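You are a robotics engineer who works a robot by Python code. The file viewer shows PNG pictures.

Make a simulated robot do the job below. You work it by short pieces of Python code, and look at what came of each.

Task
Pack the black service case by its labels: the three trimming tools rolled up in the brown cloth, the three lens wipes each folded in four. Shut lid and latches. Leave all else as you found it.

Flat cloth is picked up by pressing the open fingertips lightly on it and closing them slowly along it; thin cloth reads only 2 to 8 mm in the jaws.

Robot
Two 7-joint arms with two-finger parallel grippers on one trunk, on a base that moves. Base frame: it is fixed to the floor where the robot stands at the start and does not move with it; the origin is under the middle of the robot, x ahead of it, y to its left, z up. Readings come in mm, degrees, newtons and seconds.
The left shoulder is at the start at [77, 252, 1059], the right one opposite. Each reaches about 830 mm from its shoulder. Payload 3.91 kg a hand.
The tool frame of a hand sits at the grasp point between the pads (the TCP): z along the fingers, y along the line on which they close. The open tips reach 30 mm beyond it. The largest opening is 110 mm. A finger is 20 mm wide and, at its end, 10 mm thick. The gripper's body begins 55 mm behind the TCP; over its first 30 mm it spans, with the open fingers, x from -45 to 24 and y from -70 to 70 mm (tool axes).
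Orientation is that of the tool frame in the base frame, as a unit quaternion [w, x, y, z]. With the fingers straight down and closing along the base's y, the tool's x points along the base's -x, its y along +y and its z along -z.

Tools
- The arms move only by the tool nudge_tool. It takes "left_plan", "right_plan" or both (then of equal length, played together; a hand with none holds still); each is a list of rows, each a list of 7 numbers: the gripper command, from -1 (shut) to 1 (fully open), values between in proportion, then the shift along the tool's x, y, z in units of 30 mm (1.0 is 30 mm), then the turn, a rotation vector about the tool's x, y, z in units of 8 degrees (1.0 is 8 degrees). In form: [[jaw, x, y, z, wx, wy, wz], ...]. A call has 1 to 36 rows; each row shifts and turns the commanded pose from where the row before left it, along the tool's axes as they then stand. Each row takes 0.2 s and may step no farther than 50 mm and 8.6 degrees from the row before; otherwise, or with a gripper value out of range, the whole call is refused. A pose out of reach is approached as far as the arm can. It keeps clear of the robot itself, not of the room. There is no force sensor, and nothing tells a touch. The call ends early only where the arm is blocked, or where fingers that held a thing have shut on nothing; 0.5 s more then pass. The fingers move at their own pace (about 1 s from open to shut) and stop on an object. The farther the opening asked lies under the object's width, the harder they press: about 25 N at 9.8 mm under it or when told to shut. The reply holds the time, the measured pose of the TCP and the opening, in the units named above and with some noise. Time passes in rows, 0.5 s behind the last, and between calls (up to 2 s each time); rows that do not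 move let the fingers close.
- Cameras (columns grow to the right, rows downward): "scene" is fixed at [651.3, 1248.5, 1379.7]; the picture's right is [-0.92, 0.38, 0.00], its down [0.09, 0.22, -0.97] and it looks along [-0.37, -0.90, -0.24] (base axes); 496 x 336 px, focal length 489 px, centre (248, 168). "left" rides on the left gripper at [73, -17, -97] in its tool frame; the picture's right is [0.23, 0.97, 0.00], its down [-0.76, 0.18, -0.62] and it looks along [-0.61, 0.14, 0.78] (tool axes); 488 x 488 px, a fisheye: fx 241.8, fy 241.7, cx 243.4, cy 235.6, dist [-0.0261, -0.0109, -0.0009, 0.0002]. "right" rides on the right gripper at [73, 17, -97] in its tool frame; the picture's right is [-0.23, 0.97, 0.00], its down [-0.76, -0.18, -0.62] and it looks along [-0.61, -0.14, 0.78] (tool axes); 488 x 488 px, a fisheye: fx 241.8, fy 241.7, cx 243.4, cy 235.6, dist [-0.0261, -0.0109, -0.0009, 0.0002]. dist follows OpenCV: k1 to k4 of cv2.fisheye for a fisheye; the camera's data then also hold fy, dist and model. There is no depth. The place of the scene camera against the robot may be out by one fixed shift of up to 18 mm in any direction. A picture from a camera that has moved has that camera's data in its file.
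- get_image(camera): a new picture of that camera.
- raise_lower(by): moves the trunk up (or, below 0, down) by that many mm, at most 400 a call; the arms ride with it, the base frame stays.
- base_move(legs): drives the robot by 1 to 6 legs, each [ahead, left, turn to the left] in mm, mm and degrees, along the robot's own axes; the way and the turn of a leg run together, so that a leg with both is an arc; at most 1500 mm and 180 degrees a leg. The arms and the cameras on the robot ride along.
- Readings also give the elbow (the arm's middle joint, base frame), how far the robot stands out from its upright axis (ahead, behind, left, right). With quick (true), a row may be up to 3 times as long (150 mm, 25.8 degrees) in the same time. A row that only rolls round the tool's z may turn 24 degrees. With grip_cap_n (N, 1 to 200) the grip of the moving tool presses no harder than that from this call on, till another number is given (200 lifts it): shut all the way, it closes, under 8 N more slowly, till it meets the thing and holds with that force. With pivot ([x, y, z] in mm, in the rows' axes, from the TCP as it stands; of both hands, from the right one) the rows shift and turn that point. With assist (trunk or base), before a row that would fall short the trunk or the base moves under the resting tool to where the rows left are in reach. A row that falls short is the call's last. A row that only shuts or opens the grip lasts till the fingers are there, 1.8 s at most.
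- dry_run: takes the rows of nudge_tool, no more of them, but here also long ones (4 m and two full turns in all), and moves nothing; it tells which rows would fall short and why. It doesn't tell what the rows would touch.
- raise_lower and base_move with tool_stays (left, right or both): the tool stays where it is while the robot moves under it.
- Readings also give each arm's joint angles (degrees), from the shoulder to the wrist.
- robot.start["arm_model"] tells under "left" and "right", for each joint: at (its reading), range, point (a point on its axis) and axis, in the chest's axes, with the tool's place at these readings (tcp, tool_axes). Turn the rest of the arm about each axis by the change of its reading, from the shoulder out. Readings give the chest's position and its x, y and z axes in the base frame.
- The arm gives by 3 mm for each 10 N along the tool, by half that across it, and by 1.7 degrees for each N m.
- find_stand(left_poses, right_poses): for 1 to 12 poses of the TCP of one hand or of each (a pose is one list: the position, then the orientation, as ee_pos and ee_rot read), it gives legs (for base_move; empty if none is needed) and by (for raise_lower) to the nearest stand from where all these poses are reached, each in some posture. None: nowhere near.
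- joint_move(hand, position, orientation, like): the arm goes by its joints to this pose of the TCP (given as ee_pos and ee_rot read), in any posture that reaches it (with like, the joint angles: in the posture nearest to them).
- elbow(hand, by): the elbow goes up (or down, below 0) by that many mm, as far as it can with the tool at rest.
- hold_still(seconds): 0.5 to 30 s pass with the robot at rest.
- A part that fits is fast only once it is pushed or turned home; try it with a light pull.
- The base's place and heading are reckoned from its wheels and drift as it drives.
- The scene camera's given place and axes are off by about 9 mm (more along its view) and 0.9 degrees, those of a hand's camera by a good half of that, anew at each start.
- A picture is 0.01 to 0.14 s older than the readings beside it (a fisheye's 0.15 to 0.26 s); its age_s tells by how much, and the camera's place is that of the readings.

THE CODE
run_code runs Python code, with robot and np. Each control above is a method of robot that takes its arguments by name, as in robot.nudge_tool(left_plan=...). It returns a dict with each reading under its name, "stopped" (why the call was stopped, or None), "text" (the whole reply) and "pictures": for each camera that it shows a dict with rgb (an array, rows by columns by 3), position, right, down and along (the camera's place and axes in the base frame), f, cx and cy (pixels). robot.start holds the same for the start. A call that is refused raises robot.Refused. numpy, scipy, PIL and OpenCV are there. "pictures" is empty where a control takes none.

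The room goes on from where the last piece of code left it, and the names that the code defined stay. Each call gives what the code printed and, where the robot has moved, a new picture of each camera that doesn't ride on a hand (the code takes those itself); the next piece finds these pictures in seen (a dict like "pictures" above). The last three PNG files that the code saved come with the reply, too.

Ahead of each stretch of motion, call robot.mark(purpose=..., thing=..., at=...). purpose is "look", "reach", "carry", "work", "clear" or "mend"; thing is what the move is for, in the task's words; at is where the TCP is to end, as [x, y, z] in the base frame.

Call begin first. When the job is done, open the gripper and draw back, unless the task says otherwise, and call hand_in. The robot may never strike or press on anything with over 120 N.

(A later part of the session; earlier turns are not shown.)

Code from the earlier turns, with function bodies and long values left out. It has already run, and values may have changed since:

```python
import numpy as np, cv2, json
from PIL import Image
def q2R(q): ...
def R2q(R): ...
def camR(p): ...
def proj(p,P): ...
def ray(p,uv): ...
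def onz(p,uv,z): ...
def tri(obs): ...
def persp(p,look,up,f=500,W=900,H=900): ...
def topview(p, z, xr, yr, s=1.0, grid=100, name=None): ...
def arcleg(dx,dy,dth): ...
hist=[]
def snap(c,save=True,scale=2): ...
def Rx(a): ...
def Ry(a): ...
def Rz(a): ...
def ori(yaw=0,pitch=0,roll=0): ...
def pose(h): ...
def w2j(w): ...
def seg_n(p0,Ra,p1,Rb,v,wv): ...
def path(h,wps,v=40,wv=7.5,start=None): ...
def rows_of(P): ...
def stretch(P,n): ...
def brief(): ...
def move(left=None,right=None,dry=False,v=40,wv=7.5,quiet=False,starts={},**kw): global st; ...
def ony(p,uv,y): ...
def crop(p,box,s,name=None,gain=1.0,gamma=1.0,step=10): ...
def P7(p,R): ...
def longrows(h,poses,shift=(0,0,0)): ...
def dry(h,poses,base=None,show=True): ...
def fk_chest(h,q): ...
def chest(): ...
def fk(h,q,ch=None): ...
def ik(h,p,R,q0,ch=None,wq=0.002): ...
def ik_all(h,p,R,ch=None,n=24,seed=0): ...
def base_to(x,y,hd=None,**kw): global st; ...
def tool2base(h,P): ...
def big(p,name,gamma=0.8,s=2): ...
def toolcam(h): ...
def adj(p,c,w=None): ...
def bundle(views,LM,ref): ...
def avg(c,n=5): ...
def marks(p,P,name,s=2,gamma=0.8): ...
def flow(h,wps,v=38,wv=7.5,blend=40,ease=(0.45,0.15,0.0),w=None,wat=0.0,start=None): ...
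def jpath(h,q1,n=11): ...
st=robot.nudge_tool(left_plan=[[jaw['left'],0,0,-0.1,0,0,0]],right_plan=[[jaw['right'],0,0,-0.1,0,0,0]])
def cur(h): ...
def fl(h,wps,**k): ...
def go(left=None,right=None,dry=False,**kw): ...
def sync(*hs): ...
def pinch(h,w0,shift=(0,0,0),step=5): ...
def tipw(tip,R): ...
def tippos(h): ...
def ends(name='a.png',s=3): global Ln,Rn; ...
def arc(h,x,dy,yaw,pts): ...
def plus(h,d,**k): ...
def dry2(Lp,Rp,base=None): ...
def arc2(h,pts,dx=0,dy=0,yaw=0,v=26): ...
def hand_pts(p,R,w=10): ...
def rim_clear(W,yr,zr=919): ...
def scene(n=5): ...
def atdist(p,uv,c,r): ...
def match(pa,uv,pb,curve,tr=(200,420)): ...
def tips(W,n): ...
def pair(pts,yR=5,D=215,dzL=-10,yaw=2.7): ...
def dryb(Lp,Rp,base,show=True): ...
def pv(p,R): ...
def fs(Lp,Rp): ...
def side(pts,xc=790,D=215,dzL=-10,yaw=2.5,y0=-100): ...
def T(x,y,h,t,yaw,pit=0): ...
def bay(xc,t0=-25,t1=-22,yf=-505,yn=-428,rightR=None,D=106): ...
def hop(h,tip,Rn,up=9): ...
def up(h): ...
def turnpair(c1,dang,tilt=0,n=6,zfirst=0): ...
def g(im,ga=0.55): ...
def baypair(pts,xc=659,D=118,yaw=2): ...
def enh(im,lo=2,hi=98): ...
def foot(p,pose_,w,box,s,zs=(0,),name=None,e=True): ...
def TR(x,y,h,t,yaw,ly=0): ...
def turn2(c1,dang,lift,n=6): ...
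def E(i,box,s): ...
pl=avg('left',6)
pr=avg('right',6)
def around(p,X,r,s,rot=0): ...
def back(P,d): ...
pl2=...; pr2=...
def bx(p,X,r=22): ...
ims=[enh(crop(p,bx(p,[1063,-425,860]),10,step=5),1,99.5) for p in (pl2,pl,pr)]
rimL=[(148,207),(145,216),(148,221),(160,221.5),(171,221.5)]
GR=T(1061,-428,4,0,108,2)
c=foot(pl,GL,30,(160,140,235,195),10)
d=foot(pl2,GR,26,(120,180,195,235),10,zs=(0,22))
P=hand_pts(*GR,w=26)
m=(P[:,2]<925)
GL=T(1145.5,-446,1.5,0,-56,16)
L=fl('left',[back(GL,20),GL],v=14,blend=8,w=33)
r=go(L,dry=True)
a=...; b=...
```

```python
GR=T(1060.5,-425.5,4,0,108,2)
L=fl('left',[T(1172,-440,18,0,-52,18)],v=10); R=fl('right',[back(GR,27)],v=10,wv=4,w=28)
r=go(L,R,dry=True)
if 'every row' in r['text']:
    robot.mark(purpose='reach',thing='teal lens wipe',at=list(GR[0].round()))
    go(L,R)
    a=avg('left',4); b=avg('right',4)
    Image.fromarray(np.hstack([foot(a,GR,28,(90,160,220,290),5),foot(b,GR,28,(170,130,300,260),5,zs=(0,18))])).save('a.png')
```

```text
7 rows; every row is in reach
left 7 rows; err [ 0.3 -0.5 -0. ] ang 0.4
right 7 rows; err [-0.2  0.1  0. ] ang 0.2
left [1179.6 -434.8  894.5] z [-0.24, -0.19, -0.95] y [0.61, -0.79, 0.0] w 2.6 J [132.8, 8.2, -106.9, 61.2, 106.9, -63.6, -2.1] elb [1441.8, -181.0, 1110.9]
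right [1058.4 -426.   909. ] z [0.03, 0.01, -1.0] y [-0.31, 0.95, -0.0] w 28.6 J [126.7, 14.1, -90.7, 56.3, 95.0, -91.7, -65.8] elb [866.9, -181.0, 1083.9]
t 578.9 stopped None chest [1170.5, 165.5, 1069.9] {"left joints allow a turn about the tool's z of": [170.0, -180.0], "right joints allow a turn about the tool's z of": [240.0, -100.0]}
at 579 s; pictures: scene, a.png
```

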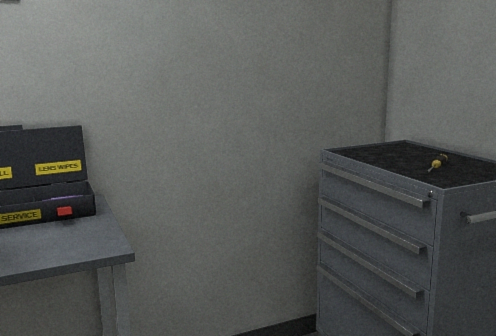

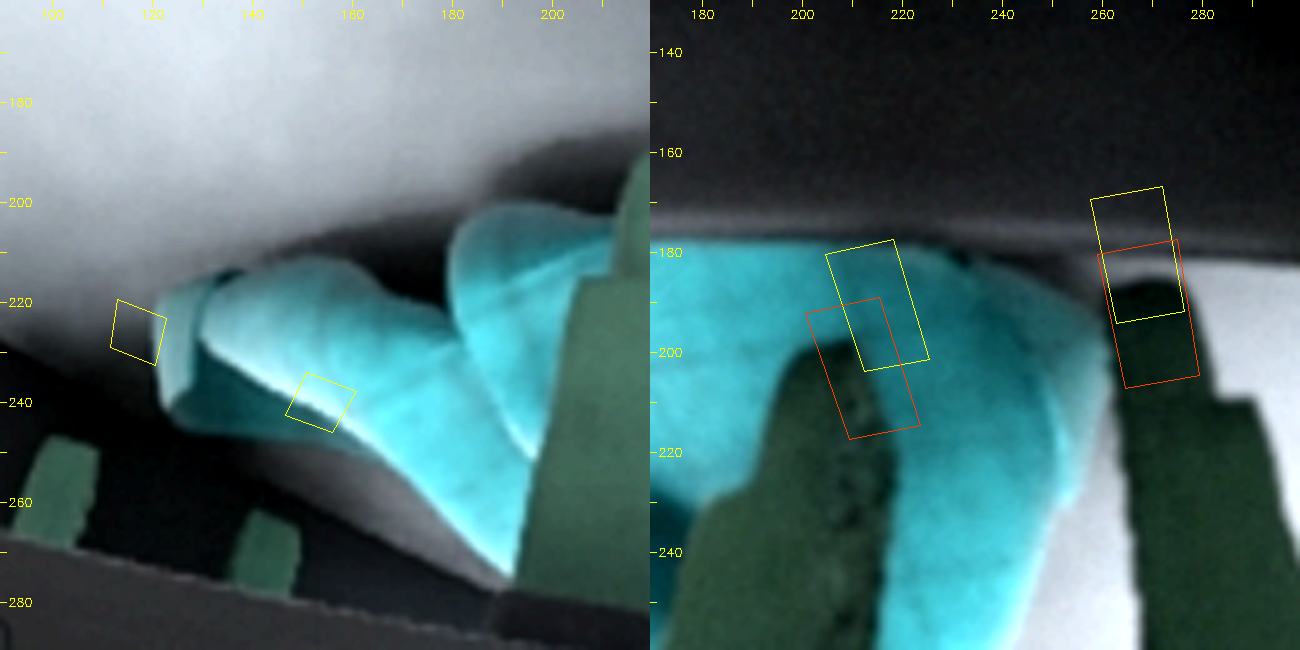

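```python
GR=T(1062,-420.5,4.5,0,108,2)
go(None,fl('right',[back(GR,18),GR],v=12,blend=6),quiet=True)
go(None,[dict(w=0,n=4),dict(n=2)])
a=avg('left',4); b=avg('right',4)
Image.fromarray(np.hstack([enh(crop(a,(90,160,220,290),5)),enh(crop(b,(170,130,300,260),5))])).save('a.png')
```

```text
right 5 rows; err [0.2 0.3 0.3] ang 0.2
right 6 rows; err [0.2 0.4 0.5] ang 0.2
left [1179.4 -434.6  894.6] z [-0.24, -0.19, -0.95] y [0.61, -0.79, 0.0] w 2.6 J [132.8, 8.2, -106.9, 61.2, 106.9, -63.7, -2.1] elb [1441.8, -181.0, 1110.9]
right [1061.2 -420.4  883. ] z [0.03, 0.01, -1.0] y [-0.31, 0.95, -0.0] w 1.9 J [124.2, 14.9, -90.9, 59.0, 93.5, -89.5, -64.1] elb [862.1, -180.9, 1069.0]
t 582.0 stopped None chest [1170.5, 165.5, 1069.9] {"right joints allow a turn about the tool's z of": [240.0, -100.0]}
at 582 s; pictures: scene, a.png
```

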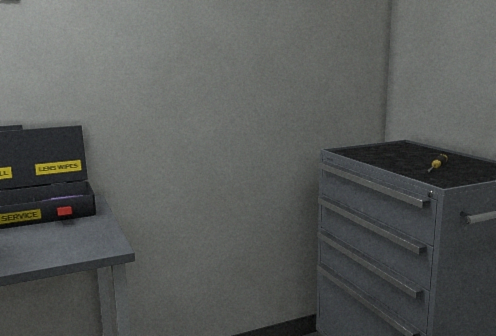

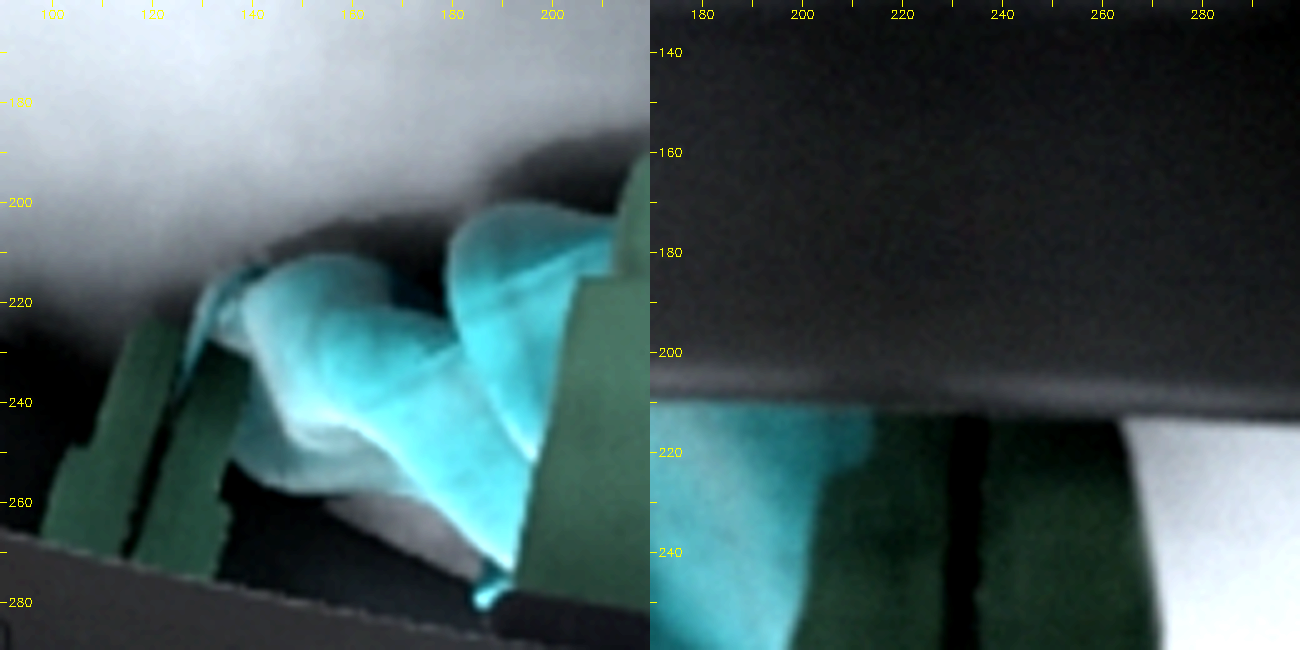

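```python
Lw=[T(1235,-425,110,-2,-32,8),T(1290,-402,280,-8,-5)]
Rw=[T(1074,-417,100,-2,122),T(1108,-402,280,-8,168)]
L=fl('left',Lw,v=24,blend=50); R=fl('right',Rw,v=24,blend=50)
r=go(L,R,dry=True)
if 'every row' in r['text']:
    robot.mark(purpose='carry',thing='teal lens wipe',at=[1200,-398,1158])
    go(L,R)
    pl2=avg('left',2); pr2=avg('right',2); pl2=avg('left',3); pr2=avg('right',3); big(pl2,'l.png'); big(pr2,'r.png')
```

```text
15 rows; every row is in reach
left 15 rows; err [ 0.6  0.4 -0. ] ang 0.1
right 15 rows; err [0.4 0.6 0.7] ang 0.2
left [1290.6 -397.4 1157.7] z [0.0, -0.14, -0.99] y [1.0, -0.09, 0.01] w 2.6 J [158.3, 9.7, -107.6, 48.7, 118.7, -99.1, 32.0] elb [1451.1, -126.0, 1247.0]
right [1108.4 -397.2 1158.4] z [-0.0, -0.14, -0.99] y [-0.98, 0.21, -0.03] w 1.9 J [148.9, 1.0, -82.9, 39.3, 96.3, -108.9, -127.3] elb [943.0, -148.1, 1211.1]
t 585.6 stopped None chest [1170.5, 165.5, 1070.0] {"left joints allow a turn about the tool's z of": [200.0, -150.0], "right joints allow a turn about the tool's z of": [300.0, -40.0]}
at 587 s; pictures: scene, l.png, r.png
```

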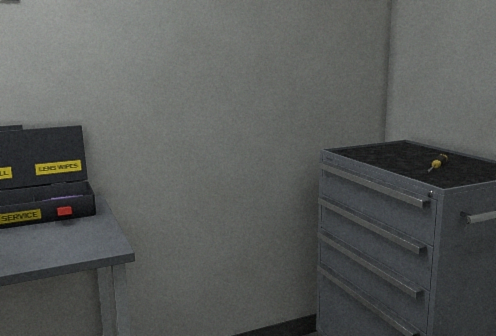

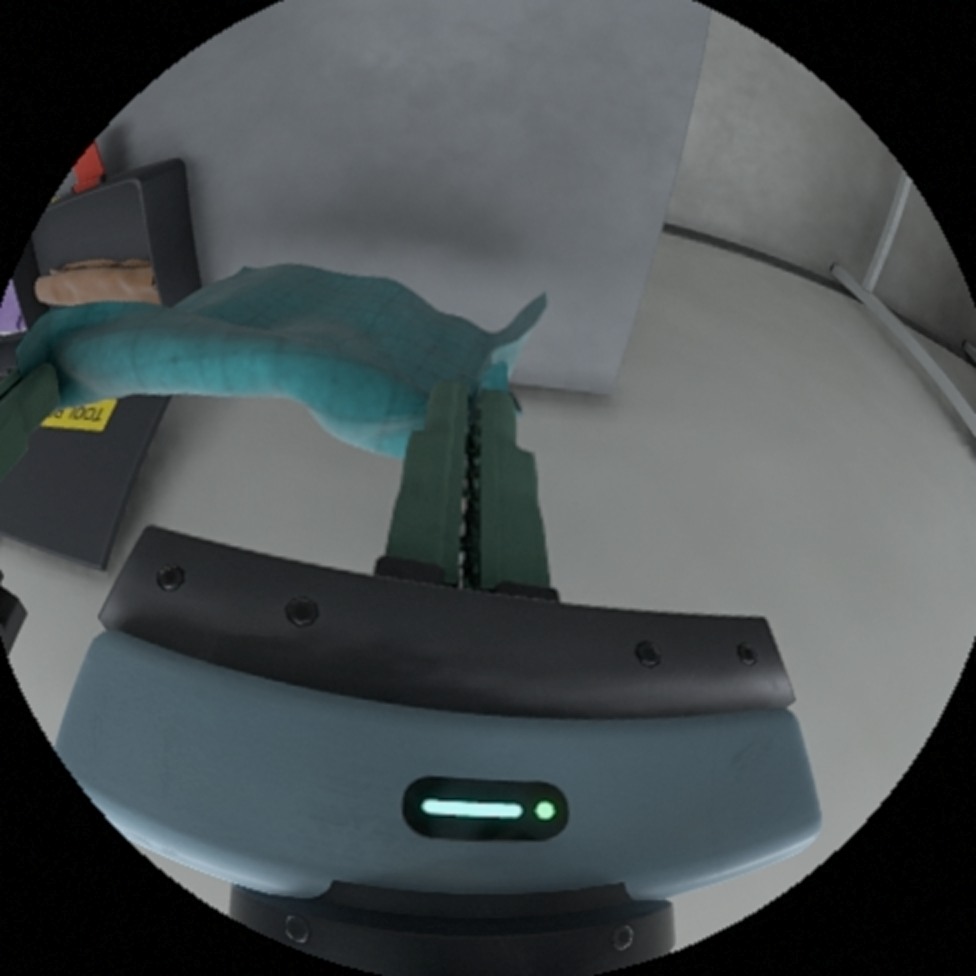

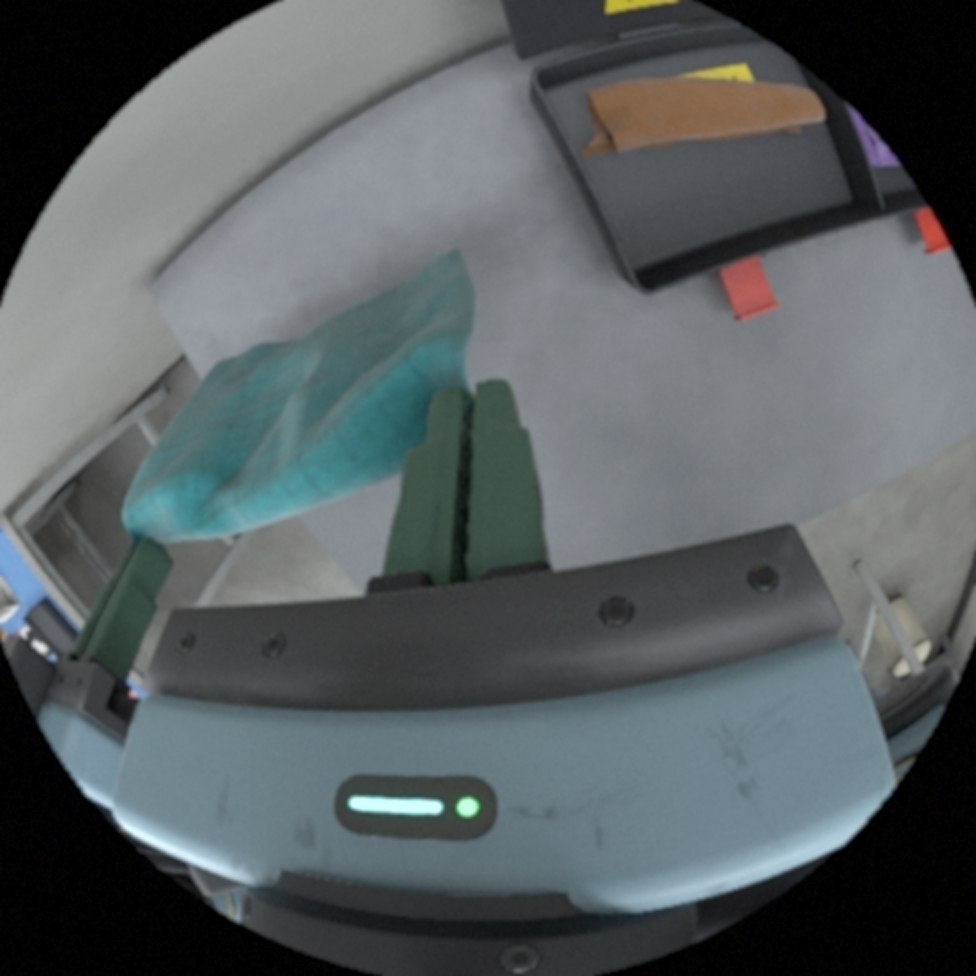

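```python
pts=[(-425,238,-8),(-300,120,-5),(-195,30,-3),(-158,9,-2)]
Lw=[T(1294,y,h,t,-2) for y,h,t in pts]; Rw=[T(1104,y-6,h+2,t,172) for y,h,t in pts]
L=fl('left',Lw,v=22,blend=30); R=fl('right',Rw,v=22,blend=30)
r=go(L,R,dry=True)
if 'every row' in r['text']:
    robot.mark(purpose='work',thing='teal lens wipe',at=[1199,-160,887])
    go(L,R)
    pl2=avg('left',4); pr2=avg('right',4); big(pl2,'l.png'); big(pr2,'r.png')
```

```text
21 rows; every row is in reach
left 21 rows; err [ 0.5  0.7 -0.3] ang 0.4
right 21 rows; err [-0.4  0.3 -0.2] ang 0.4
left [1294.5 -156.3  886.7] z [-0.0, -0.04, -1.0] y [1.0, -0.04, -0.0] w 2.6 J [147.4, 34.2, -113.3, 130.1, 98.7, -70.3, 88.4] elb [1587.0, -119.1, 1173.1]
right [1103.6 -162.7  888.8] z [0.01, -0.03, -1.0] y [-0.99, 0.14, -0.01] w 1.9 J [126.2, 27.1, -90.6, 123.5, 91.6, -89.0, -75.4] elb [794.1, -161.1, 1081.8]
t 591.1 stopped None chest [1170.8, 165.7, 1071.8] {"left joints allow a turn about the tool's z of": [260.0, -90.0], "right joints allow a turn about the tool's z of": [250.0, -90.0]}
at 591 s; pictures: scene, l.png, r.png
```

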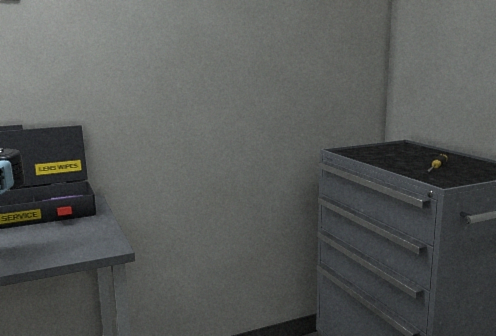

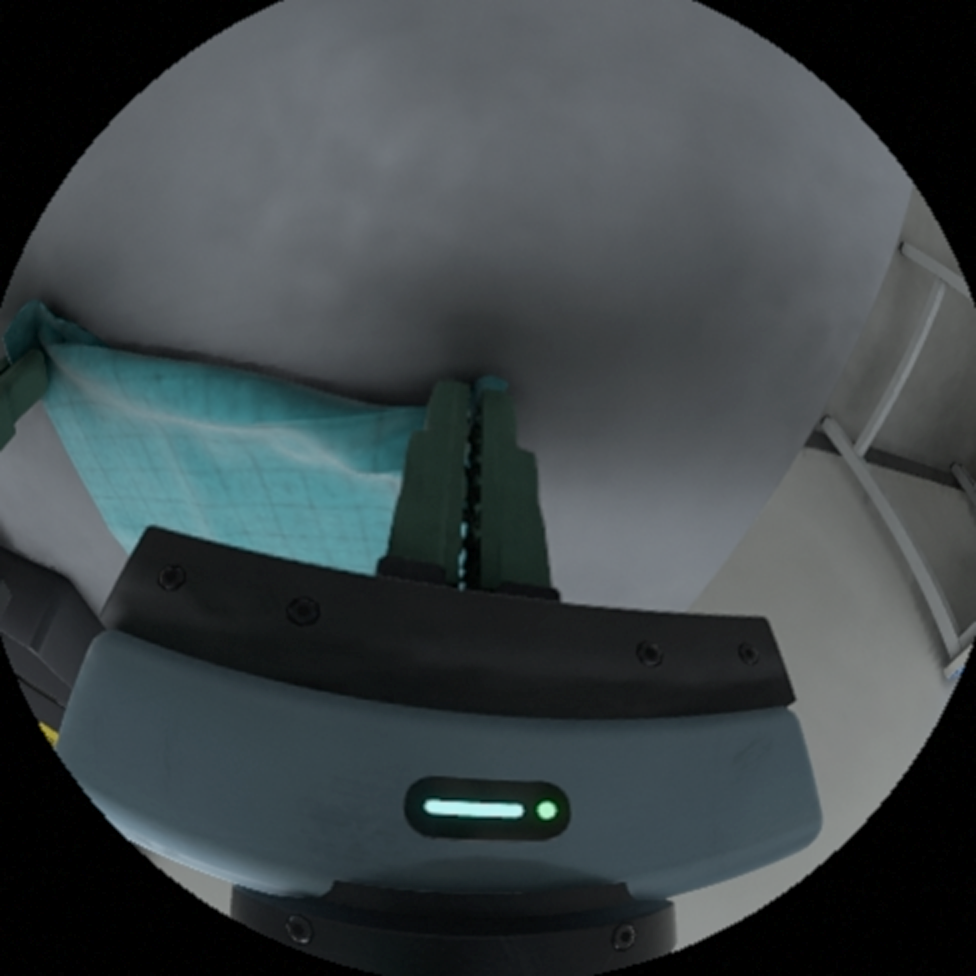

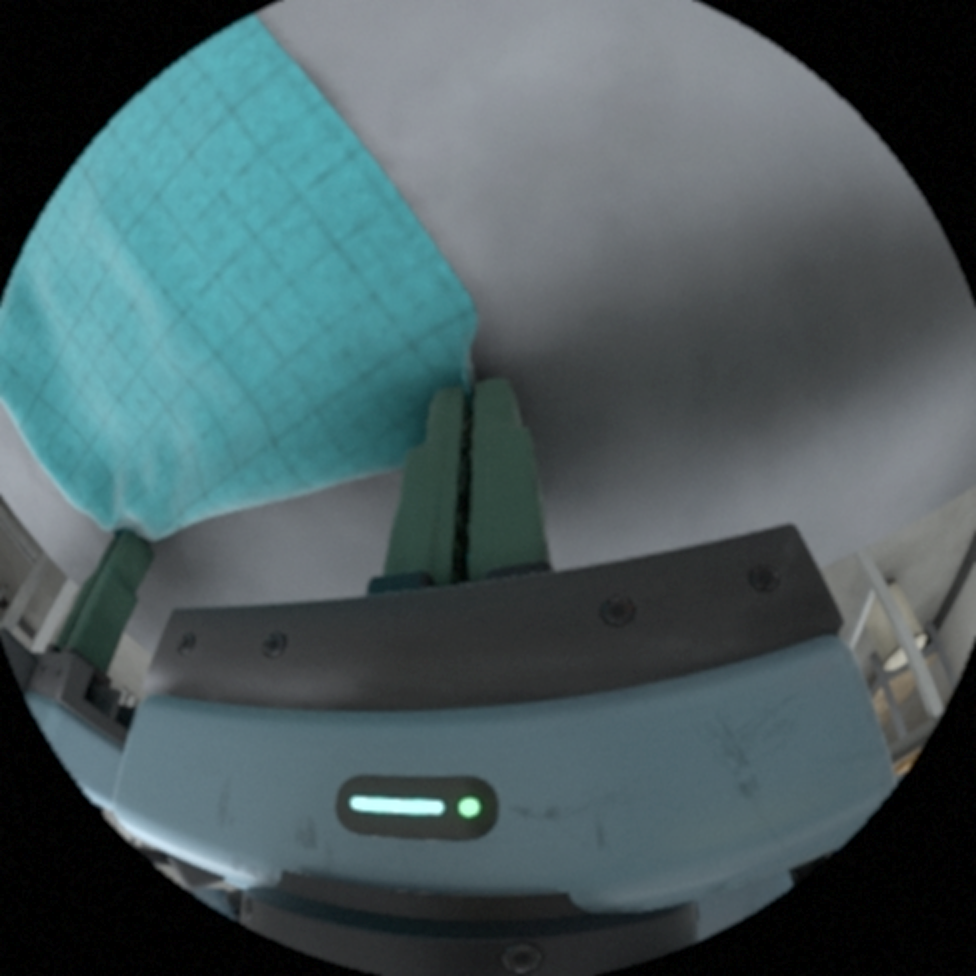

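```python
robot.mark(purpose='clear',thing='teal lens wipe',at=[1200,-280,990])
L=[dict(w=36,n=2)]+fl('left',[T(1297,-156,50,-2,-8),T(1305,-278,112,-3,-90)],v=30,wv=8,blend=30,w=36)
R=[dict(w=30,n=2)]+fl('right',[T(1092,-162,22,-2,172),T(1090,-164,55,-2,165),T(1092,-278,112,-3,90)],v=30,wv=8,blend=30,w=36,wat=0.5)
r=go(L,R,dry=True)
if 'every row' in r['text']:
    go(L,R)
    pl2=avg('left',6); pr2=avg('right',6); big(pl2,'l.png'); big(pr2,'r.png')
    a=topview(pl2,850,(1050,1350),(-430,-110),2.2,20); b=topview(pr2,850,(1050,1350),(-430,-110),2.2,20)
    Image.fromarray(np.hstack([enh(a),enh(b)])).save('a.png')
```

```text
16 rows; every row is in reach
left 16 rows; err [ 0.8 -0.5  0.1] ang 0.3
right 16 rows; err [-0.3 -0.6  0.4] ang 0.4
left [1305.8 -276.9  990.1] z [-0.0, -0.05, -1.0] y [-0.0, -1.0, 0.05] w 35.5 J [145.8, 32.9, -99.3, 102.2, 107.2, -88.4, -22.5] elb [1578.9, -123.9, 1172.2]
right [1091.7 -277.   990.4] z [0.0, -0.05, -1.0] y [-0.0, 1.0, -0.05] w 35.8 J [137.7, 24.8, -88.9, 97.7, 102.2, -94.8, -16.5] elb [806.8, -155.0, 1143.2]
t 594.9 stopped None chest [1170.6, 165.4, 1069.9] {"left joints allow a turn about the tool's z of": [150.0, -200.0], "right joints allow a turn about the tool's z of": [200.0, -150.0]}
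at 595 s; pictures: scene, l.png, r.png, a.png
```

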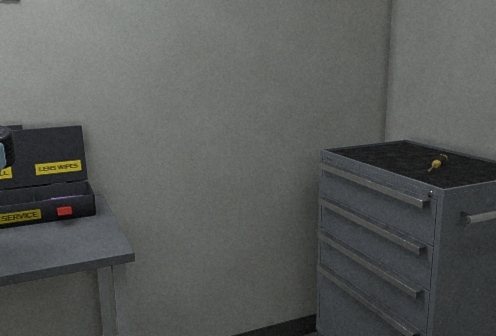

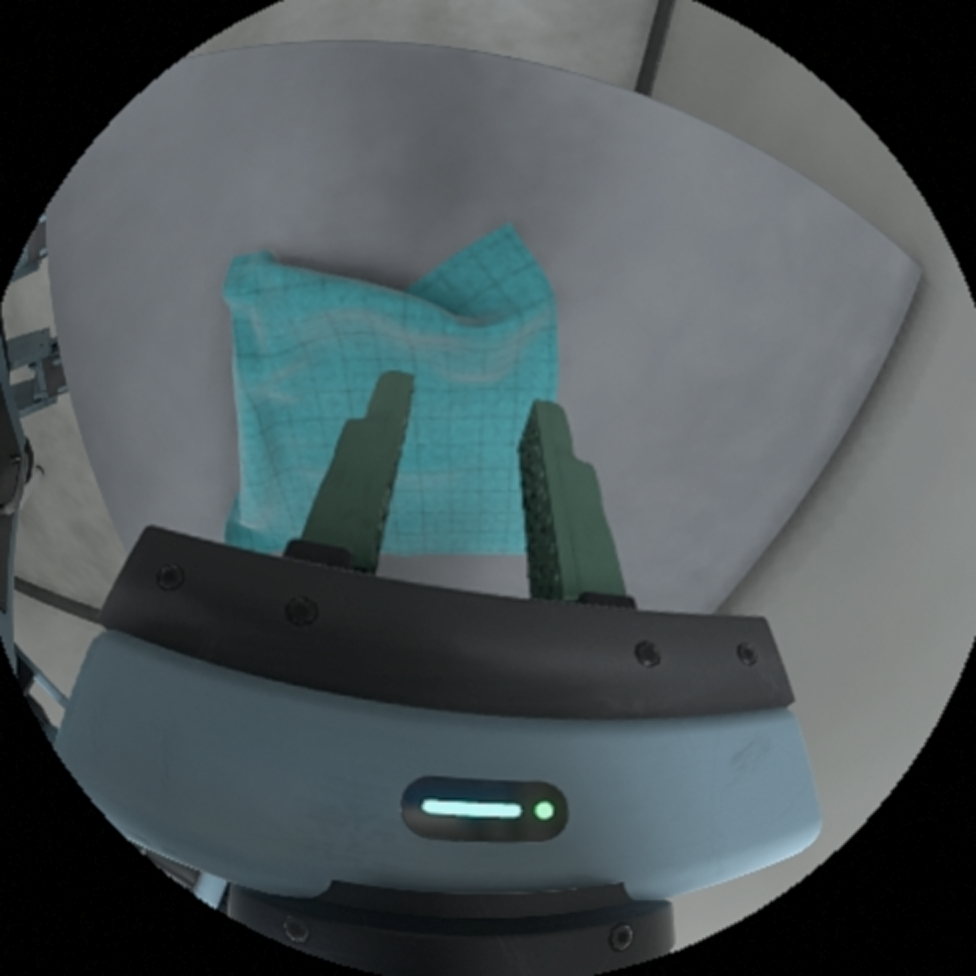

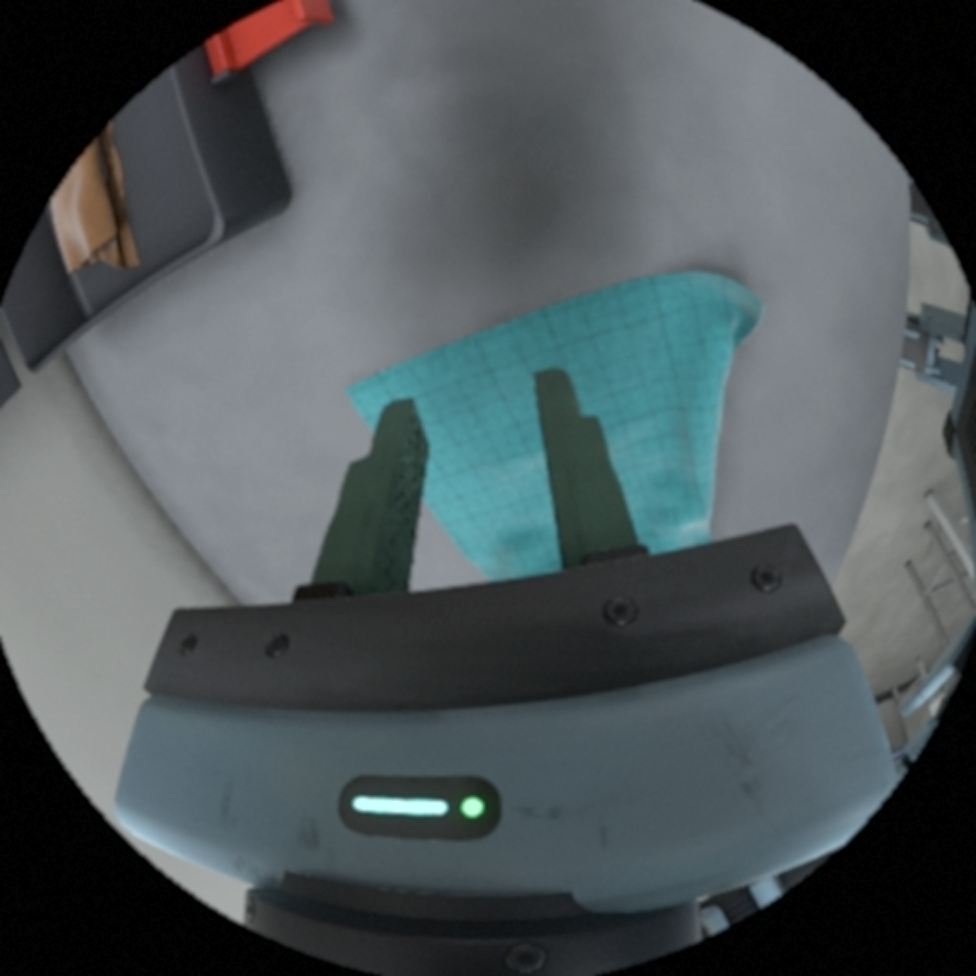

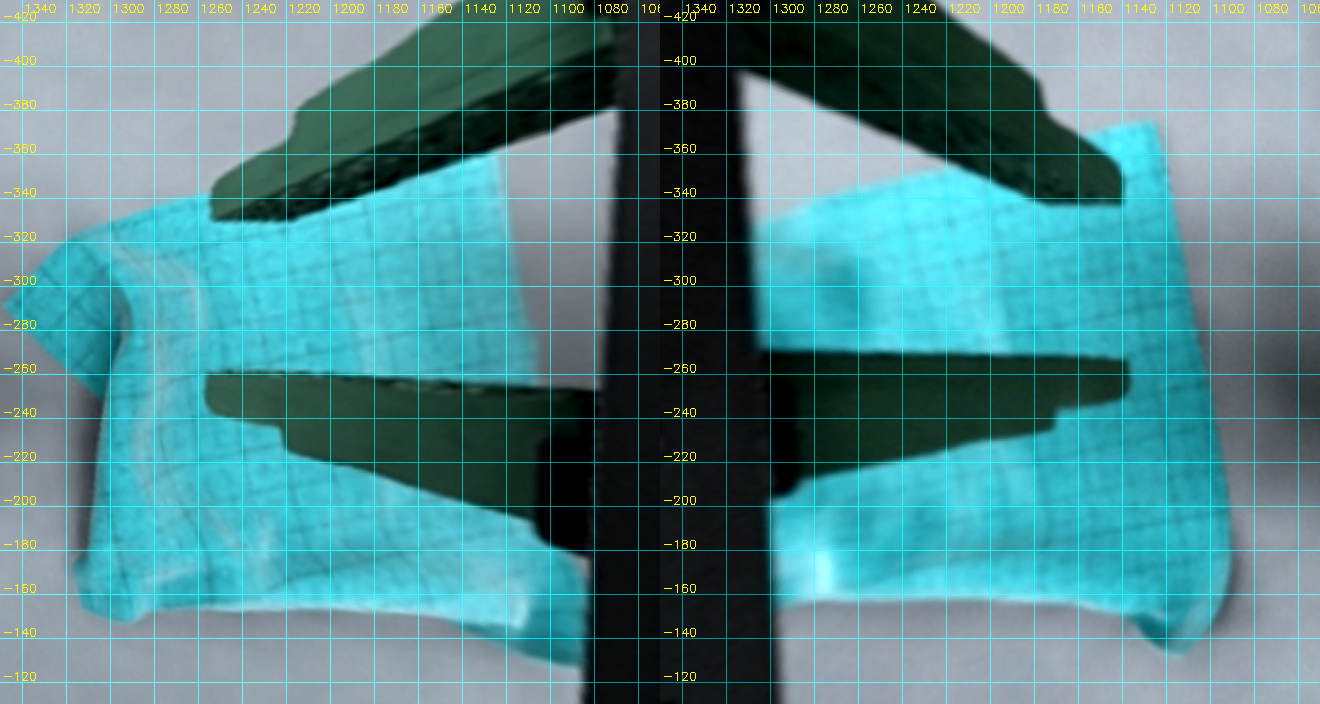

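```python
Pc=onz(pl2,(255,111.5),850); Qc=onz(pr2,(173.5,195),849); print(Pc,Qc,[onz(pl2,u,851).round(0) for u in [(268,130),(277,146),(230,127),(205,144)]],onz(pr2,(186,214),849))
cP=Pc[:2]+26*np.array([-0.73,-0.68])+9*np.array([-0.68,0.73]); cQ=Qc[:2]+26*np.array([0.97,0.24])+9*np.array([-0.24,0.97]); print(cP,cQ)
GL=T(*cP,-1.5,0,-137); GR=T(*cQ,-2,0,14)
L=fl('left',[back(GL,28),GL],v=22,blend=12,w=33); R=fl('right',[back(GR,28),GR],v=22,wv=8,blend=12,w=33)
r=go(L,R,dry=True)
if 'every row' in r['text']:
    robot.mark(purpose='mend',thing='teal lens wipe',at=[1236,-332,877])
    go(L,R,quiet=True)
    a=avg('left',3); b=avg('right',3)
    Image.fromarray(np.hstack([enh(crop(a,(130,130,340,290),3)),enh(crop(b,(130,130,340,290),3))])).save('a.png')
```

```text
[1348.4 -292.   850. ] [1127.4 -374.2  849. ] [array([1333., -309.,  851.]), array([1319., -323.,  851.]), array([1328., -272.,  851.]), array([1306., -251.,  851.])] [1156.1 -368.3  849. ]
[1323.3 -303.1] [1150.5 -359.2]
13 rows; every row is in reach
left 13 rows; err [0.6 0.4 2.5] ang 0.3
right 13 rows; err [ 0.  -0.   2.8] ang 0.3
at 598 s; pictures: scene, a.png
```

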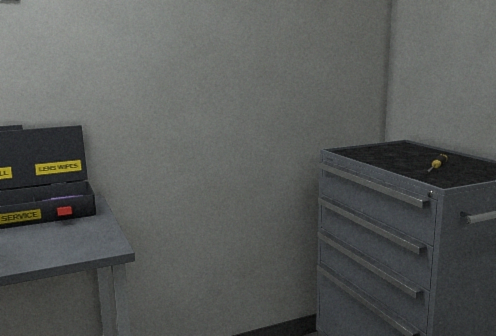

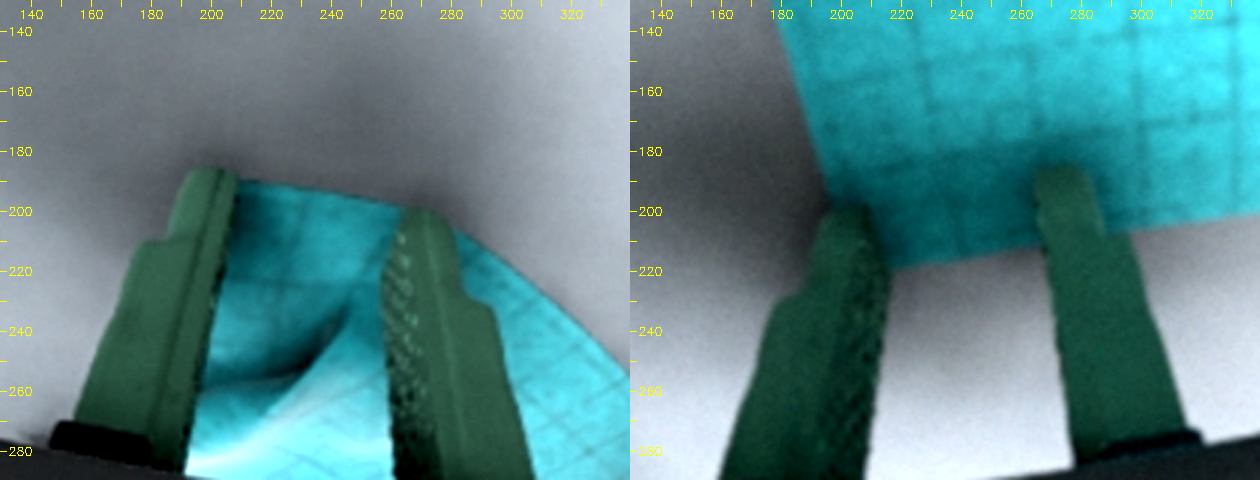

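```python
go(pinch('left',33,step=4.2),pinch('right',33,step=4.2))
if st['left_width']>1 and st['right_width']>1:
    Lw=[T(1308,-290,130,-2,-165),T(1301,-230,282,0,-178),T(1301,-160,282,0,-180)]
    Rw=[T(1150,-310,130,-2,5),T(1146,-230,282,0,0),T(1146,-160,282,0,0)]
    L=fl('left',Lw,v=26,blend=60); R=fl('right',Rw,v=26,blend=60)
    r=go(L,R,dry=True)
    if 'every row' in r['text']:
        robot.mark(purpose='mend',thing='teal lens wipe',at=[1224,-160,1160])
        go(L,R)
        pl2=avg('left',2); pr2=avg('right',2); pl2=avg('left',3); pr2=avg('right',3); big(pl2,'l.png'); big(pr2,'r.png')
```

```text
left 10 rows; err [-2.1  0.   2.3] ang 1.0
right 10 rows; err [3.1 1.1 2.7] ang 0.7
left [1321.2 -303.1  878.8] z [-0.01, -0.01, -1.0] y [-0.73, -0.68, 0.02] w 2.4 J [132.3, 33.8, -102.3, 98.8, 97.2, -81.2, -73.4] elb [1583.9, -140.1, 1106.8]
right [1153.6 -358.1  878.7] z [0.01, -0.0, -1.0] y [0.97, 0.25, 0.01] w 5.0 J [128.2, 8.7, -98.6, 70.3, 98.4, -84.1, 46.6] elb [897.9, -182.8, 1091.9]
t 606.2 stopped None chest [1170.5, 166.8, 1072.9] {"left joints allow a turn about the tool's z of": [90.0, -260.0], "right joints allow a turn about the tool's z of": [130.0, -210.0]}
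17 rows; every row is in reach
left 17 rows; err [ 0.4  0.4 -0.5] ang 0.4
right 17 rows; err [-0.5  0.3  0.3] ang 0.4
left [1301.4 -159.6 1159.5] z [-0.0, 0.01, -1.0] y [-1.0, -0.0, 0.0] w 2.4 J [158.4, 33.1, -80.9, 104.1, 128.5, -108.0, -99.9] elb [1580.0, -87.0, 1236.0]
right [1145.5 -159.7 1160.3] z [0.0, -0.01, -1.0] y [1.0, 0.0, -0.0] w 2.2 J [158.7, 16.2, -81.0, 94.2, 127.1, -104.2, 85.7] elb [855.0, -112.8, 1256.8]
t 609.8 stopped None chest [1170.6, 165.5, 1069.9] {"left joints allow a turn about the tool's z of": [70.0, -180.0], "right joints allow a turn about the tool's z of": [90.0, -260.0]}
at 613 s; pictures: scene, l.png, r.png
```

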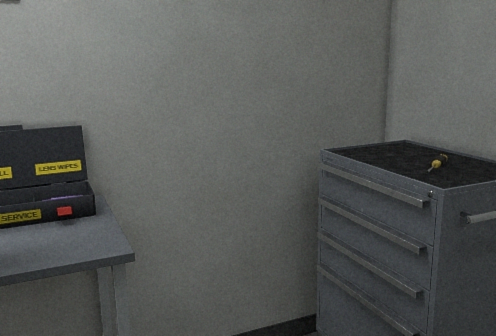

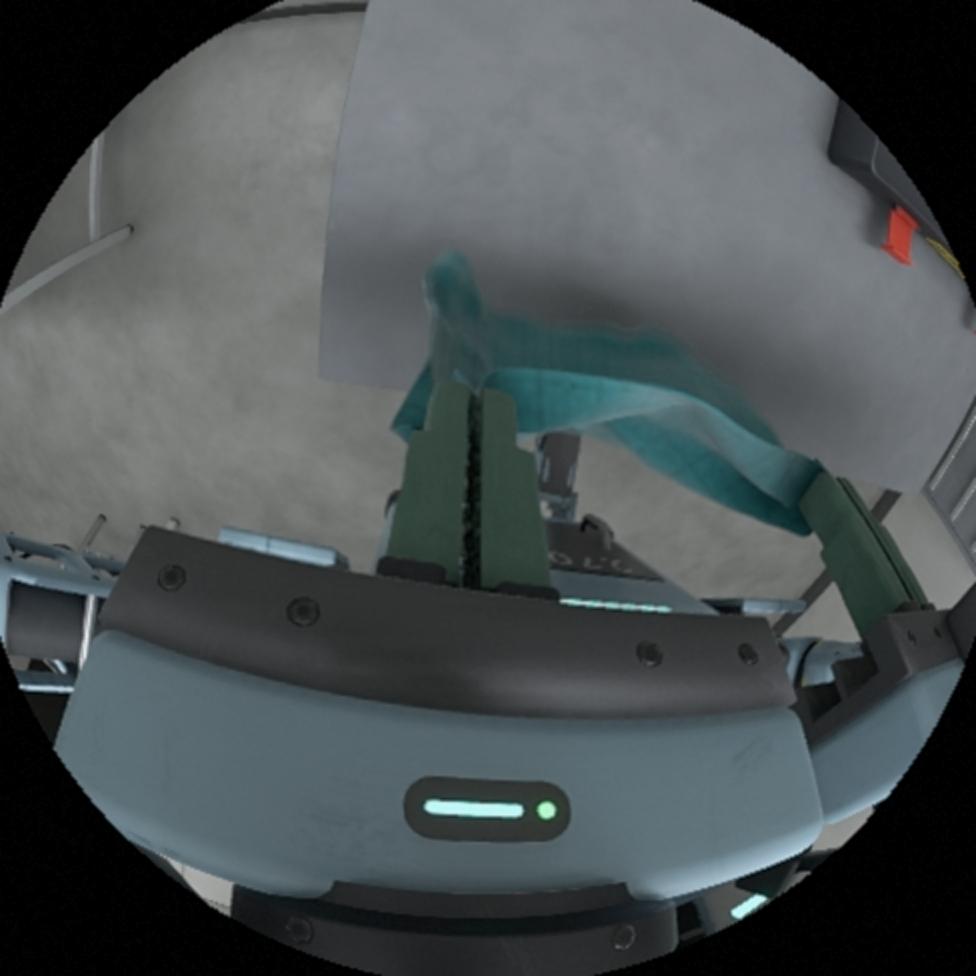

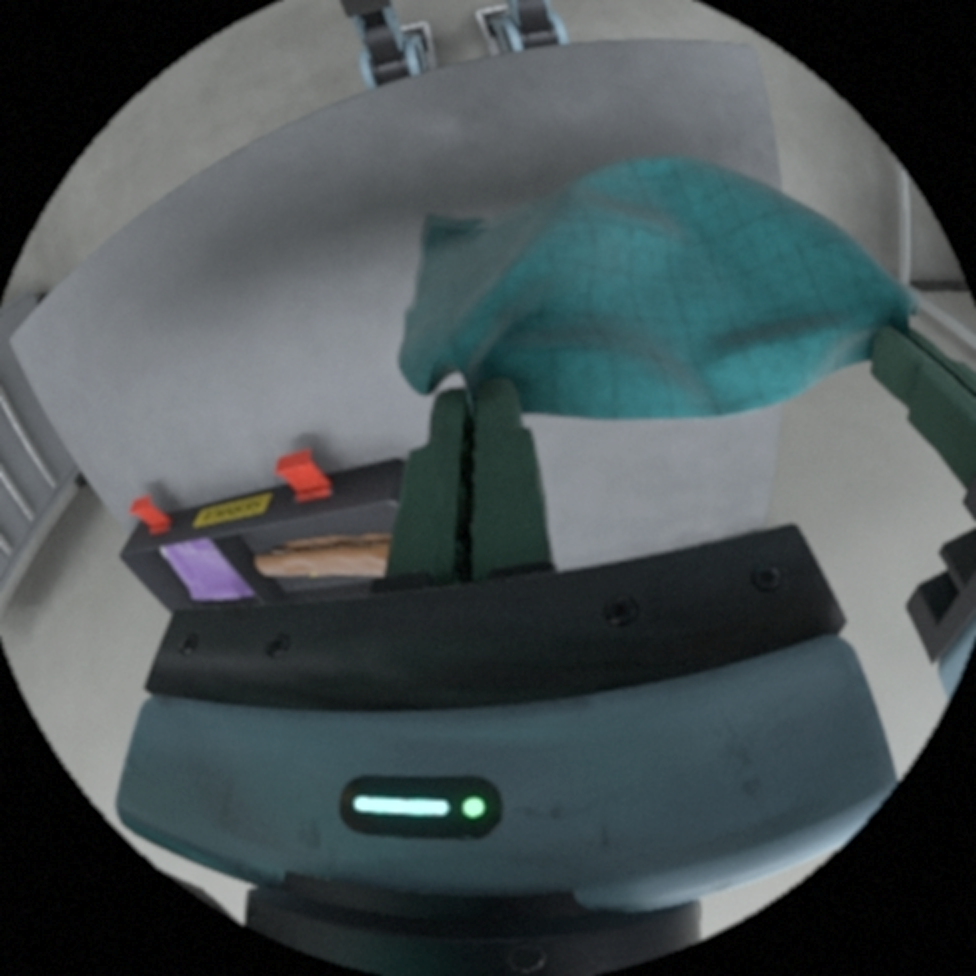

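```python
go(fl('left',[T(1310,-160,275,0,-180)],v=8),fl('right',[T(1138,-160,275,0,0)],v=8))
pl2=avg('left',2); pr2=avg('right',2); pl2=avg('left',3); pr2=avg('right',3)
Image.fromarray(enh(crop(pl2,(170,110,460,300),4),1,99)).save('a.png'); Image.fromarray(enh(crop(pr2,(180,60,488,230),4),1,99)).save('b.png')
```

```text
left 4 rows; err [ 0.3  0.5 -0.6] ang 0.4
right 4 rows; err [0.  0.6 0. ] ang 0.3
left [1310.3 -159.5 1152.4] z [-0.0, 0.01, -1.0] y [-1.0, -0.0, 0.0] w 2.4 J [157.6, 34.8, -80.8, 105.9, 127.9, -107.8, -100.2] elb [1589.0, -85.0, 1230.0]
right [1138.  -159.4 1153. ] z [0.0, -0.0, -1.0] y [1.0, 0.0, 0.0] w 2.2 J [158.0, 17.7, -81.1, 96.3, 126.7, -103.7, 85.9] elb [845.7, -113.9, 1252.9]
t 614.2 stopped None chest [1170.6, 165.6, 1069.9] {"left joints allow a turn about the tool's z of": [70.0, -280.0], "right joints allow a turn about the tool's z of": [90.0, -260.0]}
at 617 s; pictures: scene, a.png, b.png
```

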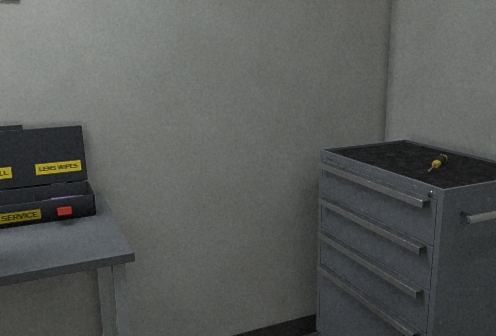

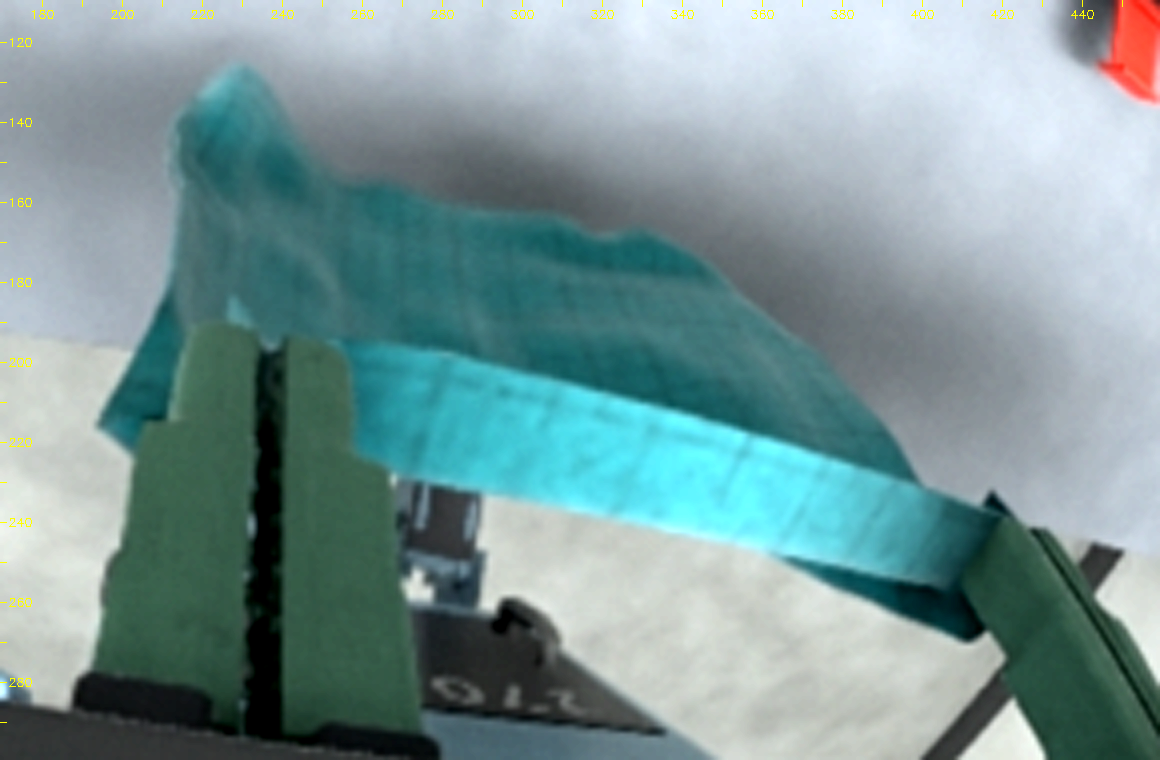

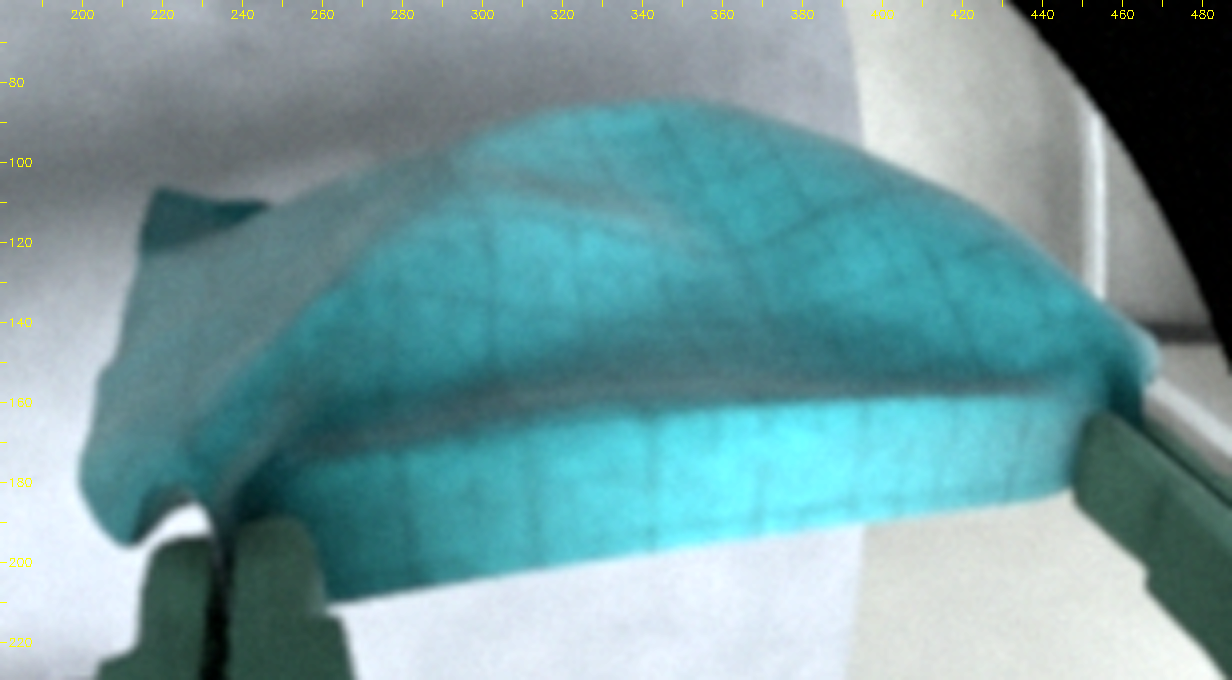

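```python
pts=[(-163,226),(-232,203),(-425,32),(-460,9)]
Lw=[T(1310,y,h,0,-180) for y,h in pts]; Rw=[T(1138,y,h,0,0) for y,h in pts]
L=fl('left',Lw,v=19,blend=20); R=fl('right',Rw,v=19,blend=20)
r=go(L,R,dry=True)
if 'every row' in r['text']:
    robot.mark(purpose='work',thing='teal lens wipe',at=[1224,-460,887])
    go(L,R)
    pl2=avg('left',3); pr2=avg('right',3); big(pl2,'l.png'); big(pr2,'r.png')
```

```text
25 rows; every row is in reach
left 25 rows; err [-0.9  0.4 -0.7] ang 0.6
right 25 rows; err [-0.2  4.2  0.6] ang 0.4
left [1309.1 -459.6  886.3] z [-0.01, -0.0, -1.0] y [-1.0, 0.01, 0.01] w 2.4 J [126.0, 9.8, -95.7, 42.5, 96.4, -88.7, -147.9] elb [1449.8, -183.9, 1078.0]
right [1137.8 -455.8  887.6] z [0.0, 0.0, -1.0] y [1.0, 0.01, 0.0] w 2.2 J [124.8, -14.6, -96.7, 10.9, 97.8, -90.8, 25.2] elb [1031.9, -166.1, 1069.1]
t 622.4 stopped None chest [1170.6, 165.7, 1070.4] {"left joints allow a turn about the tool's z of": [20.0, -320.0], "right joints allow a turn about the tool's z of": [0.0, 0.0]}
at 622 s; pictures: scene, l.png, r.png
```

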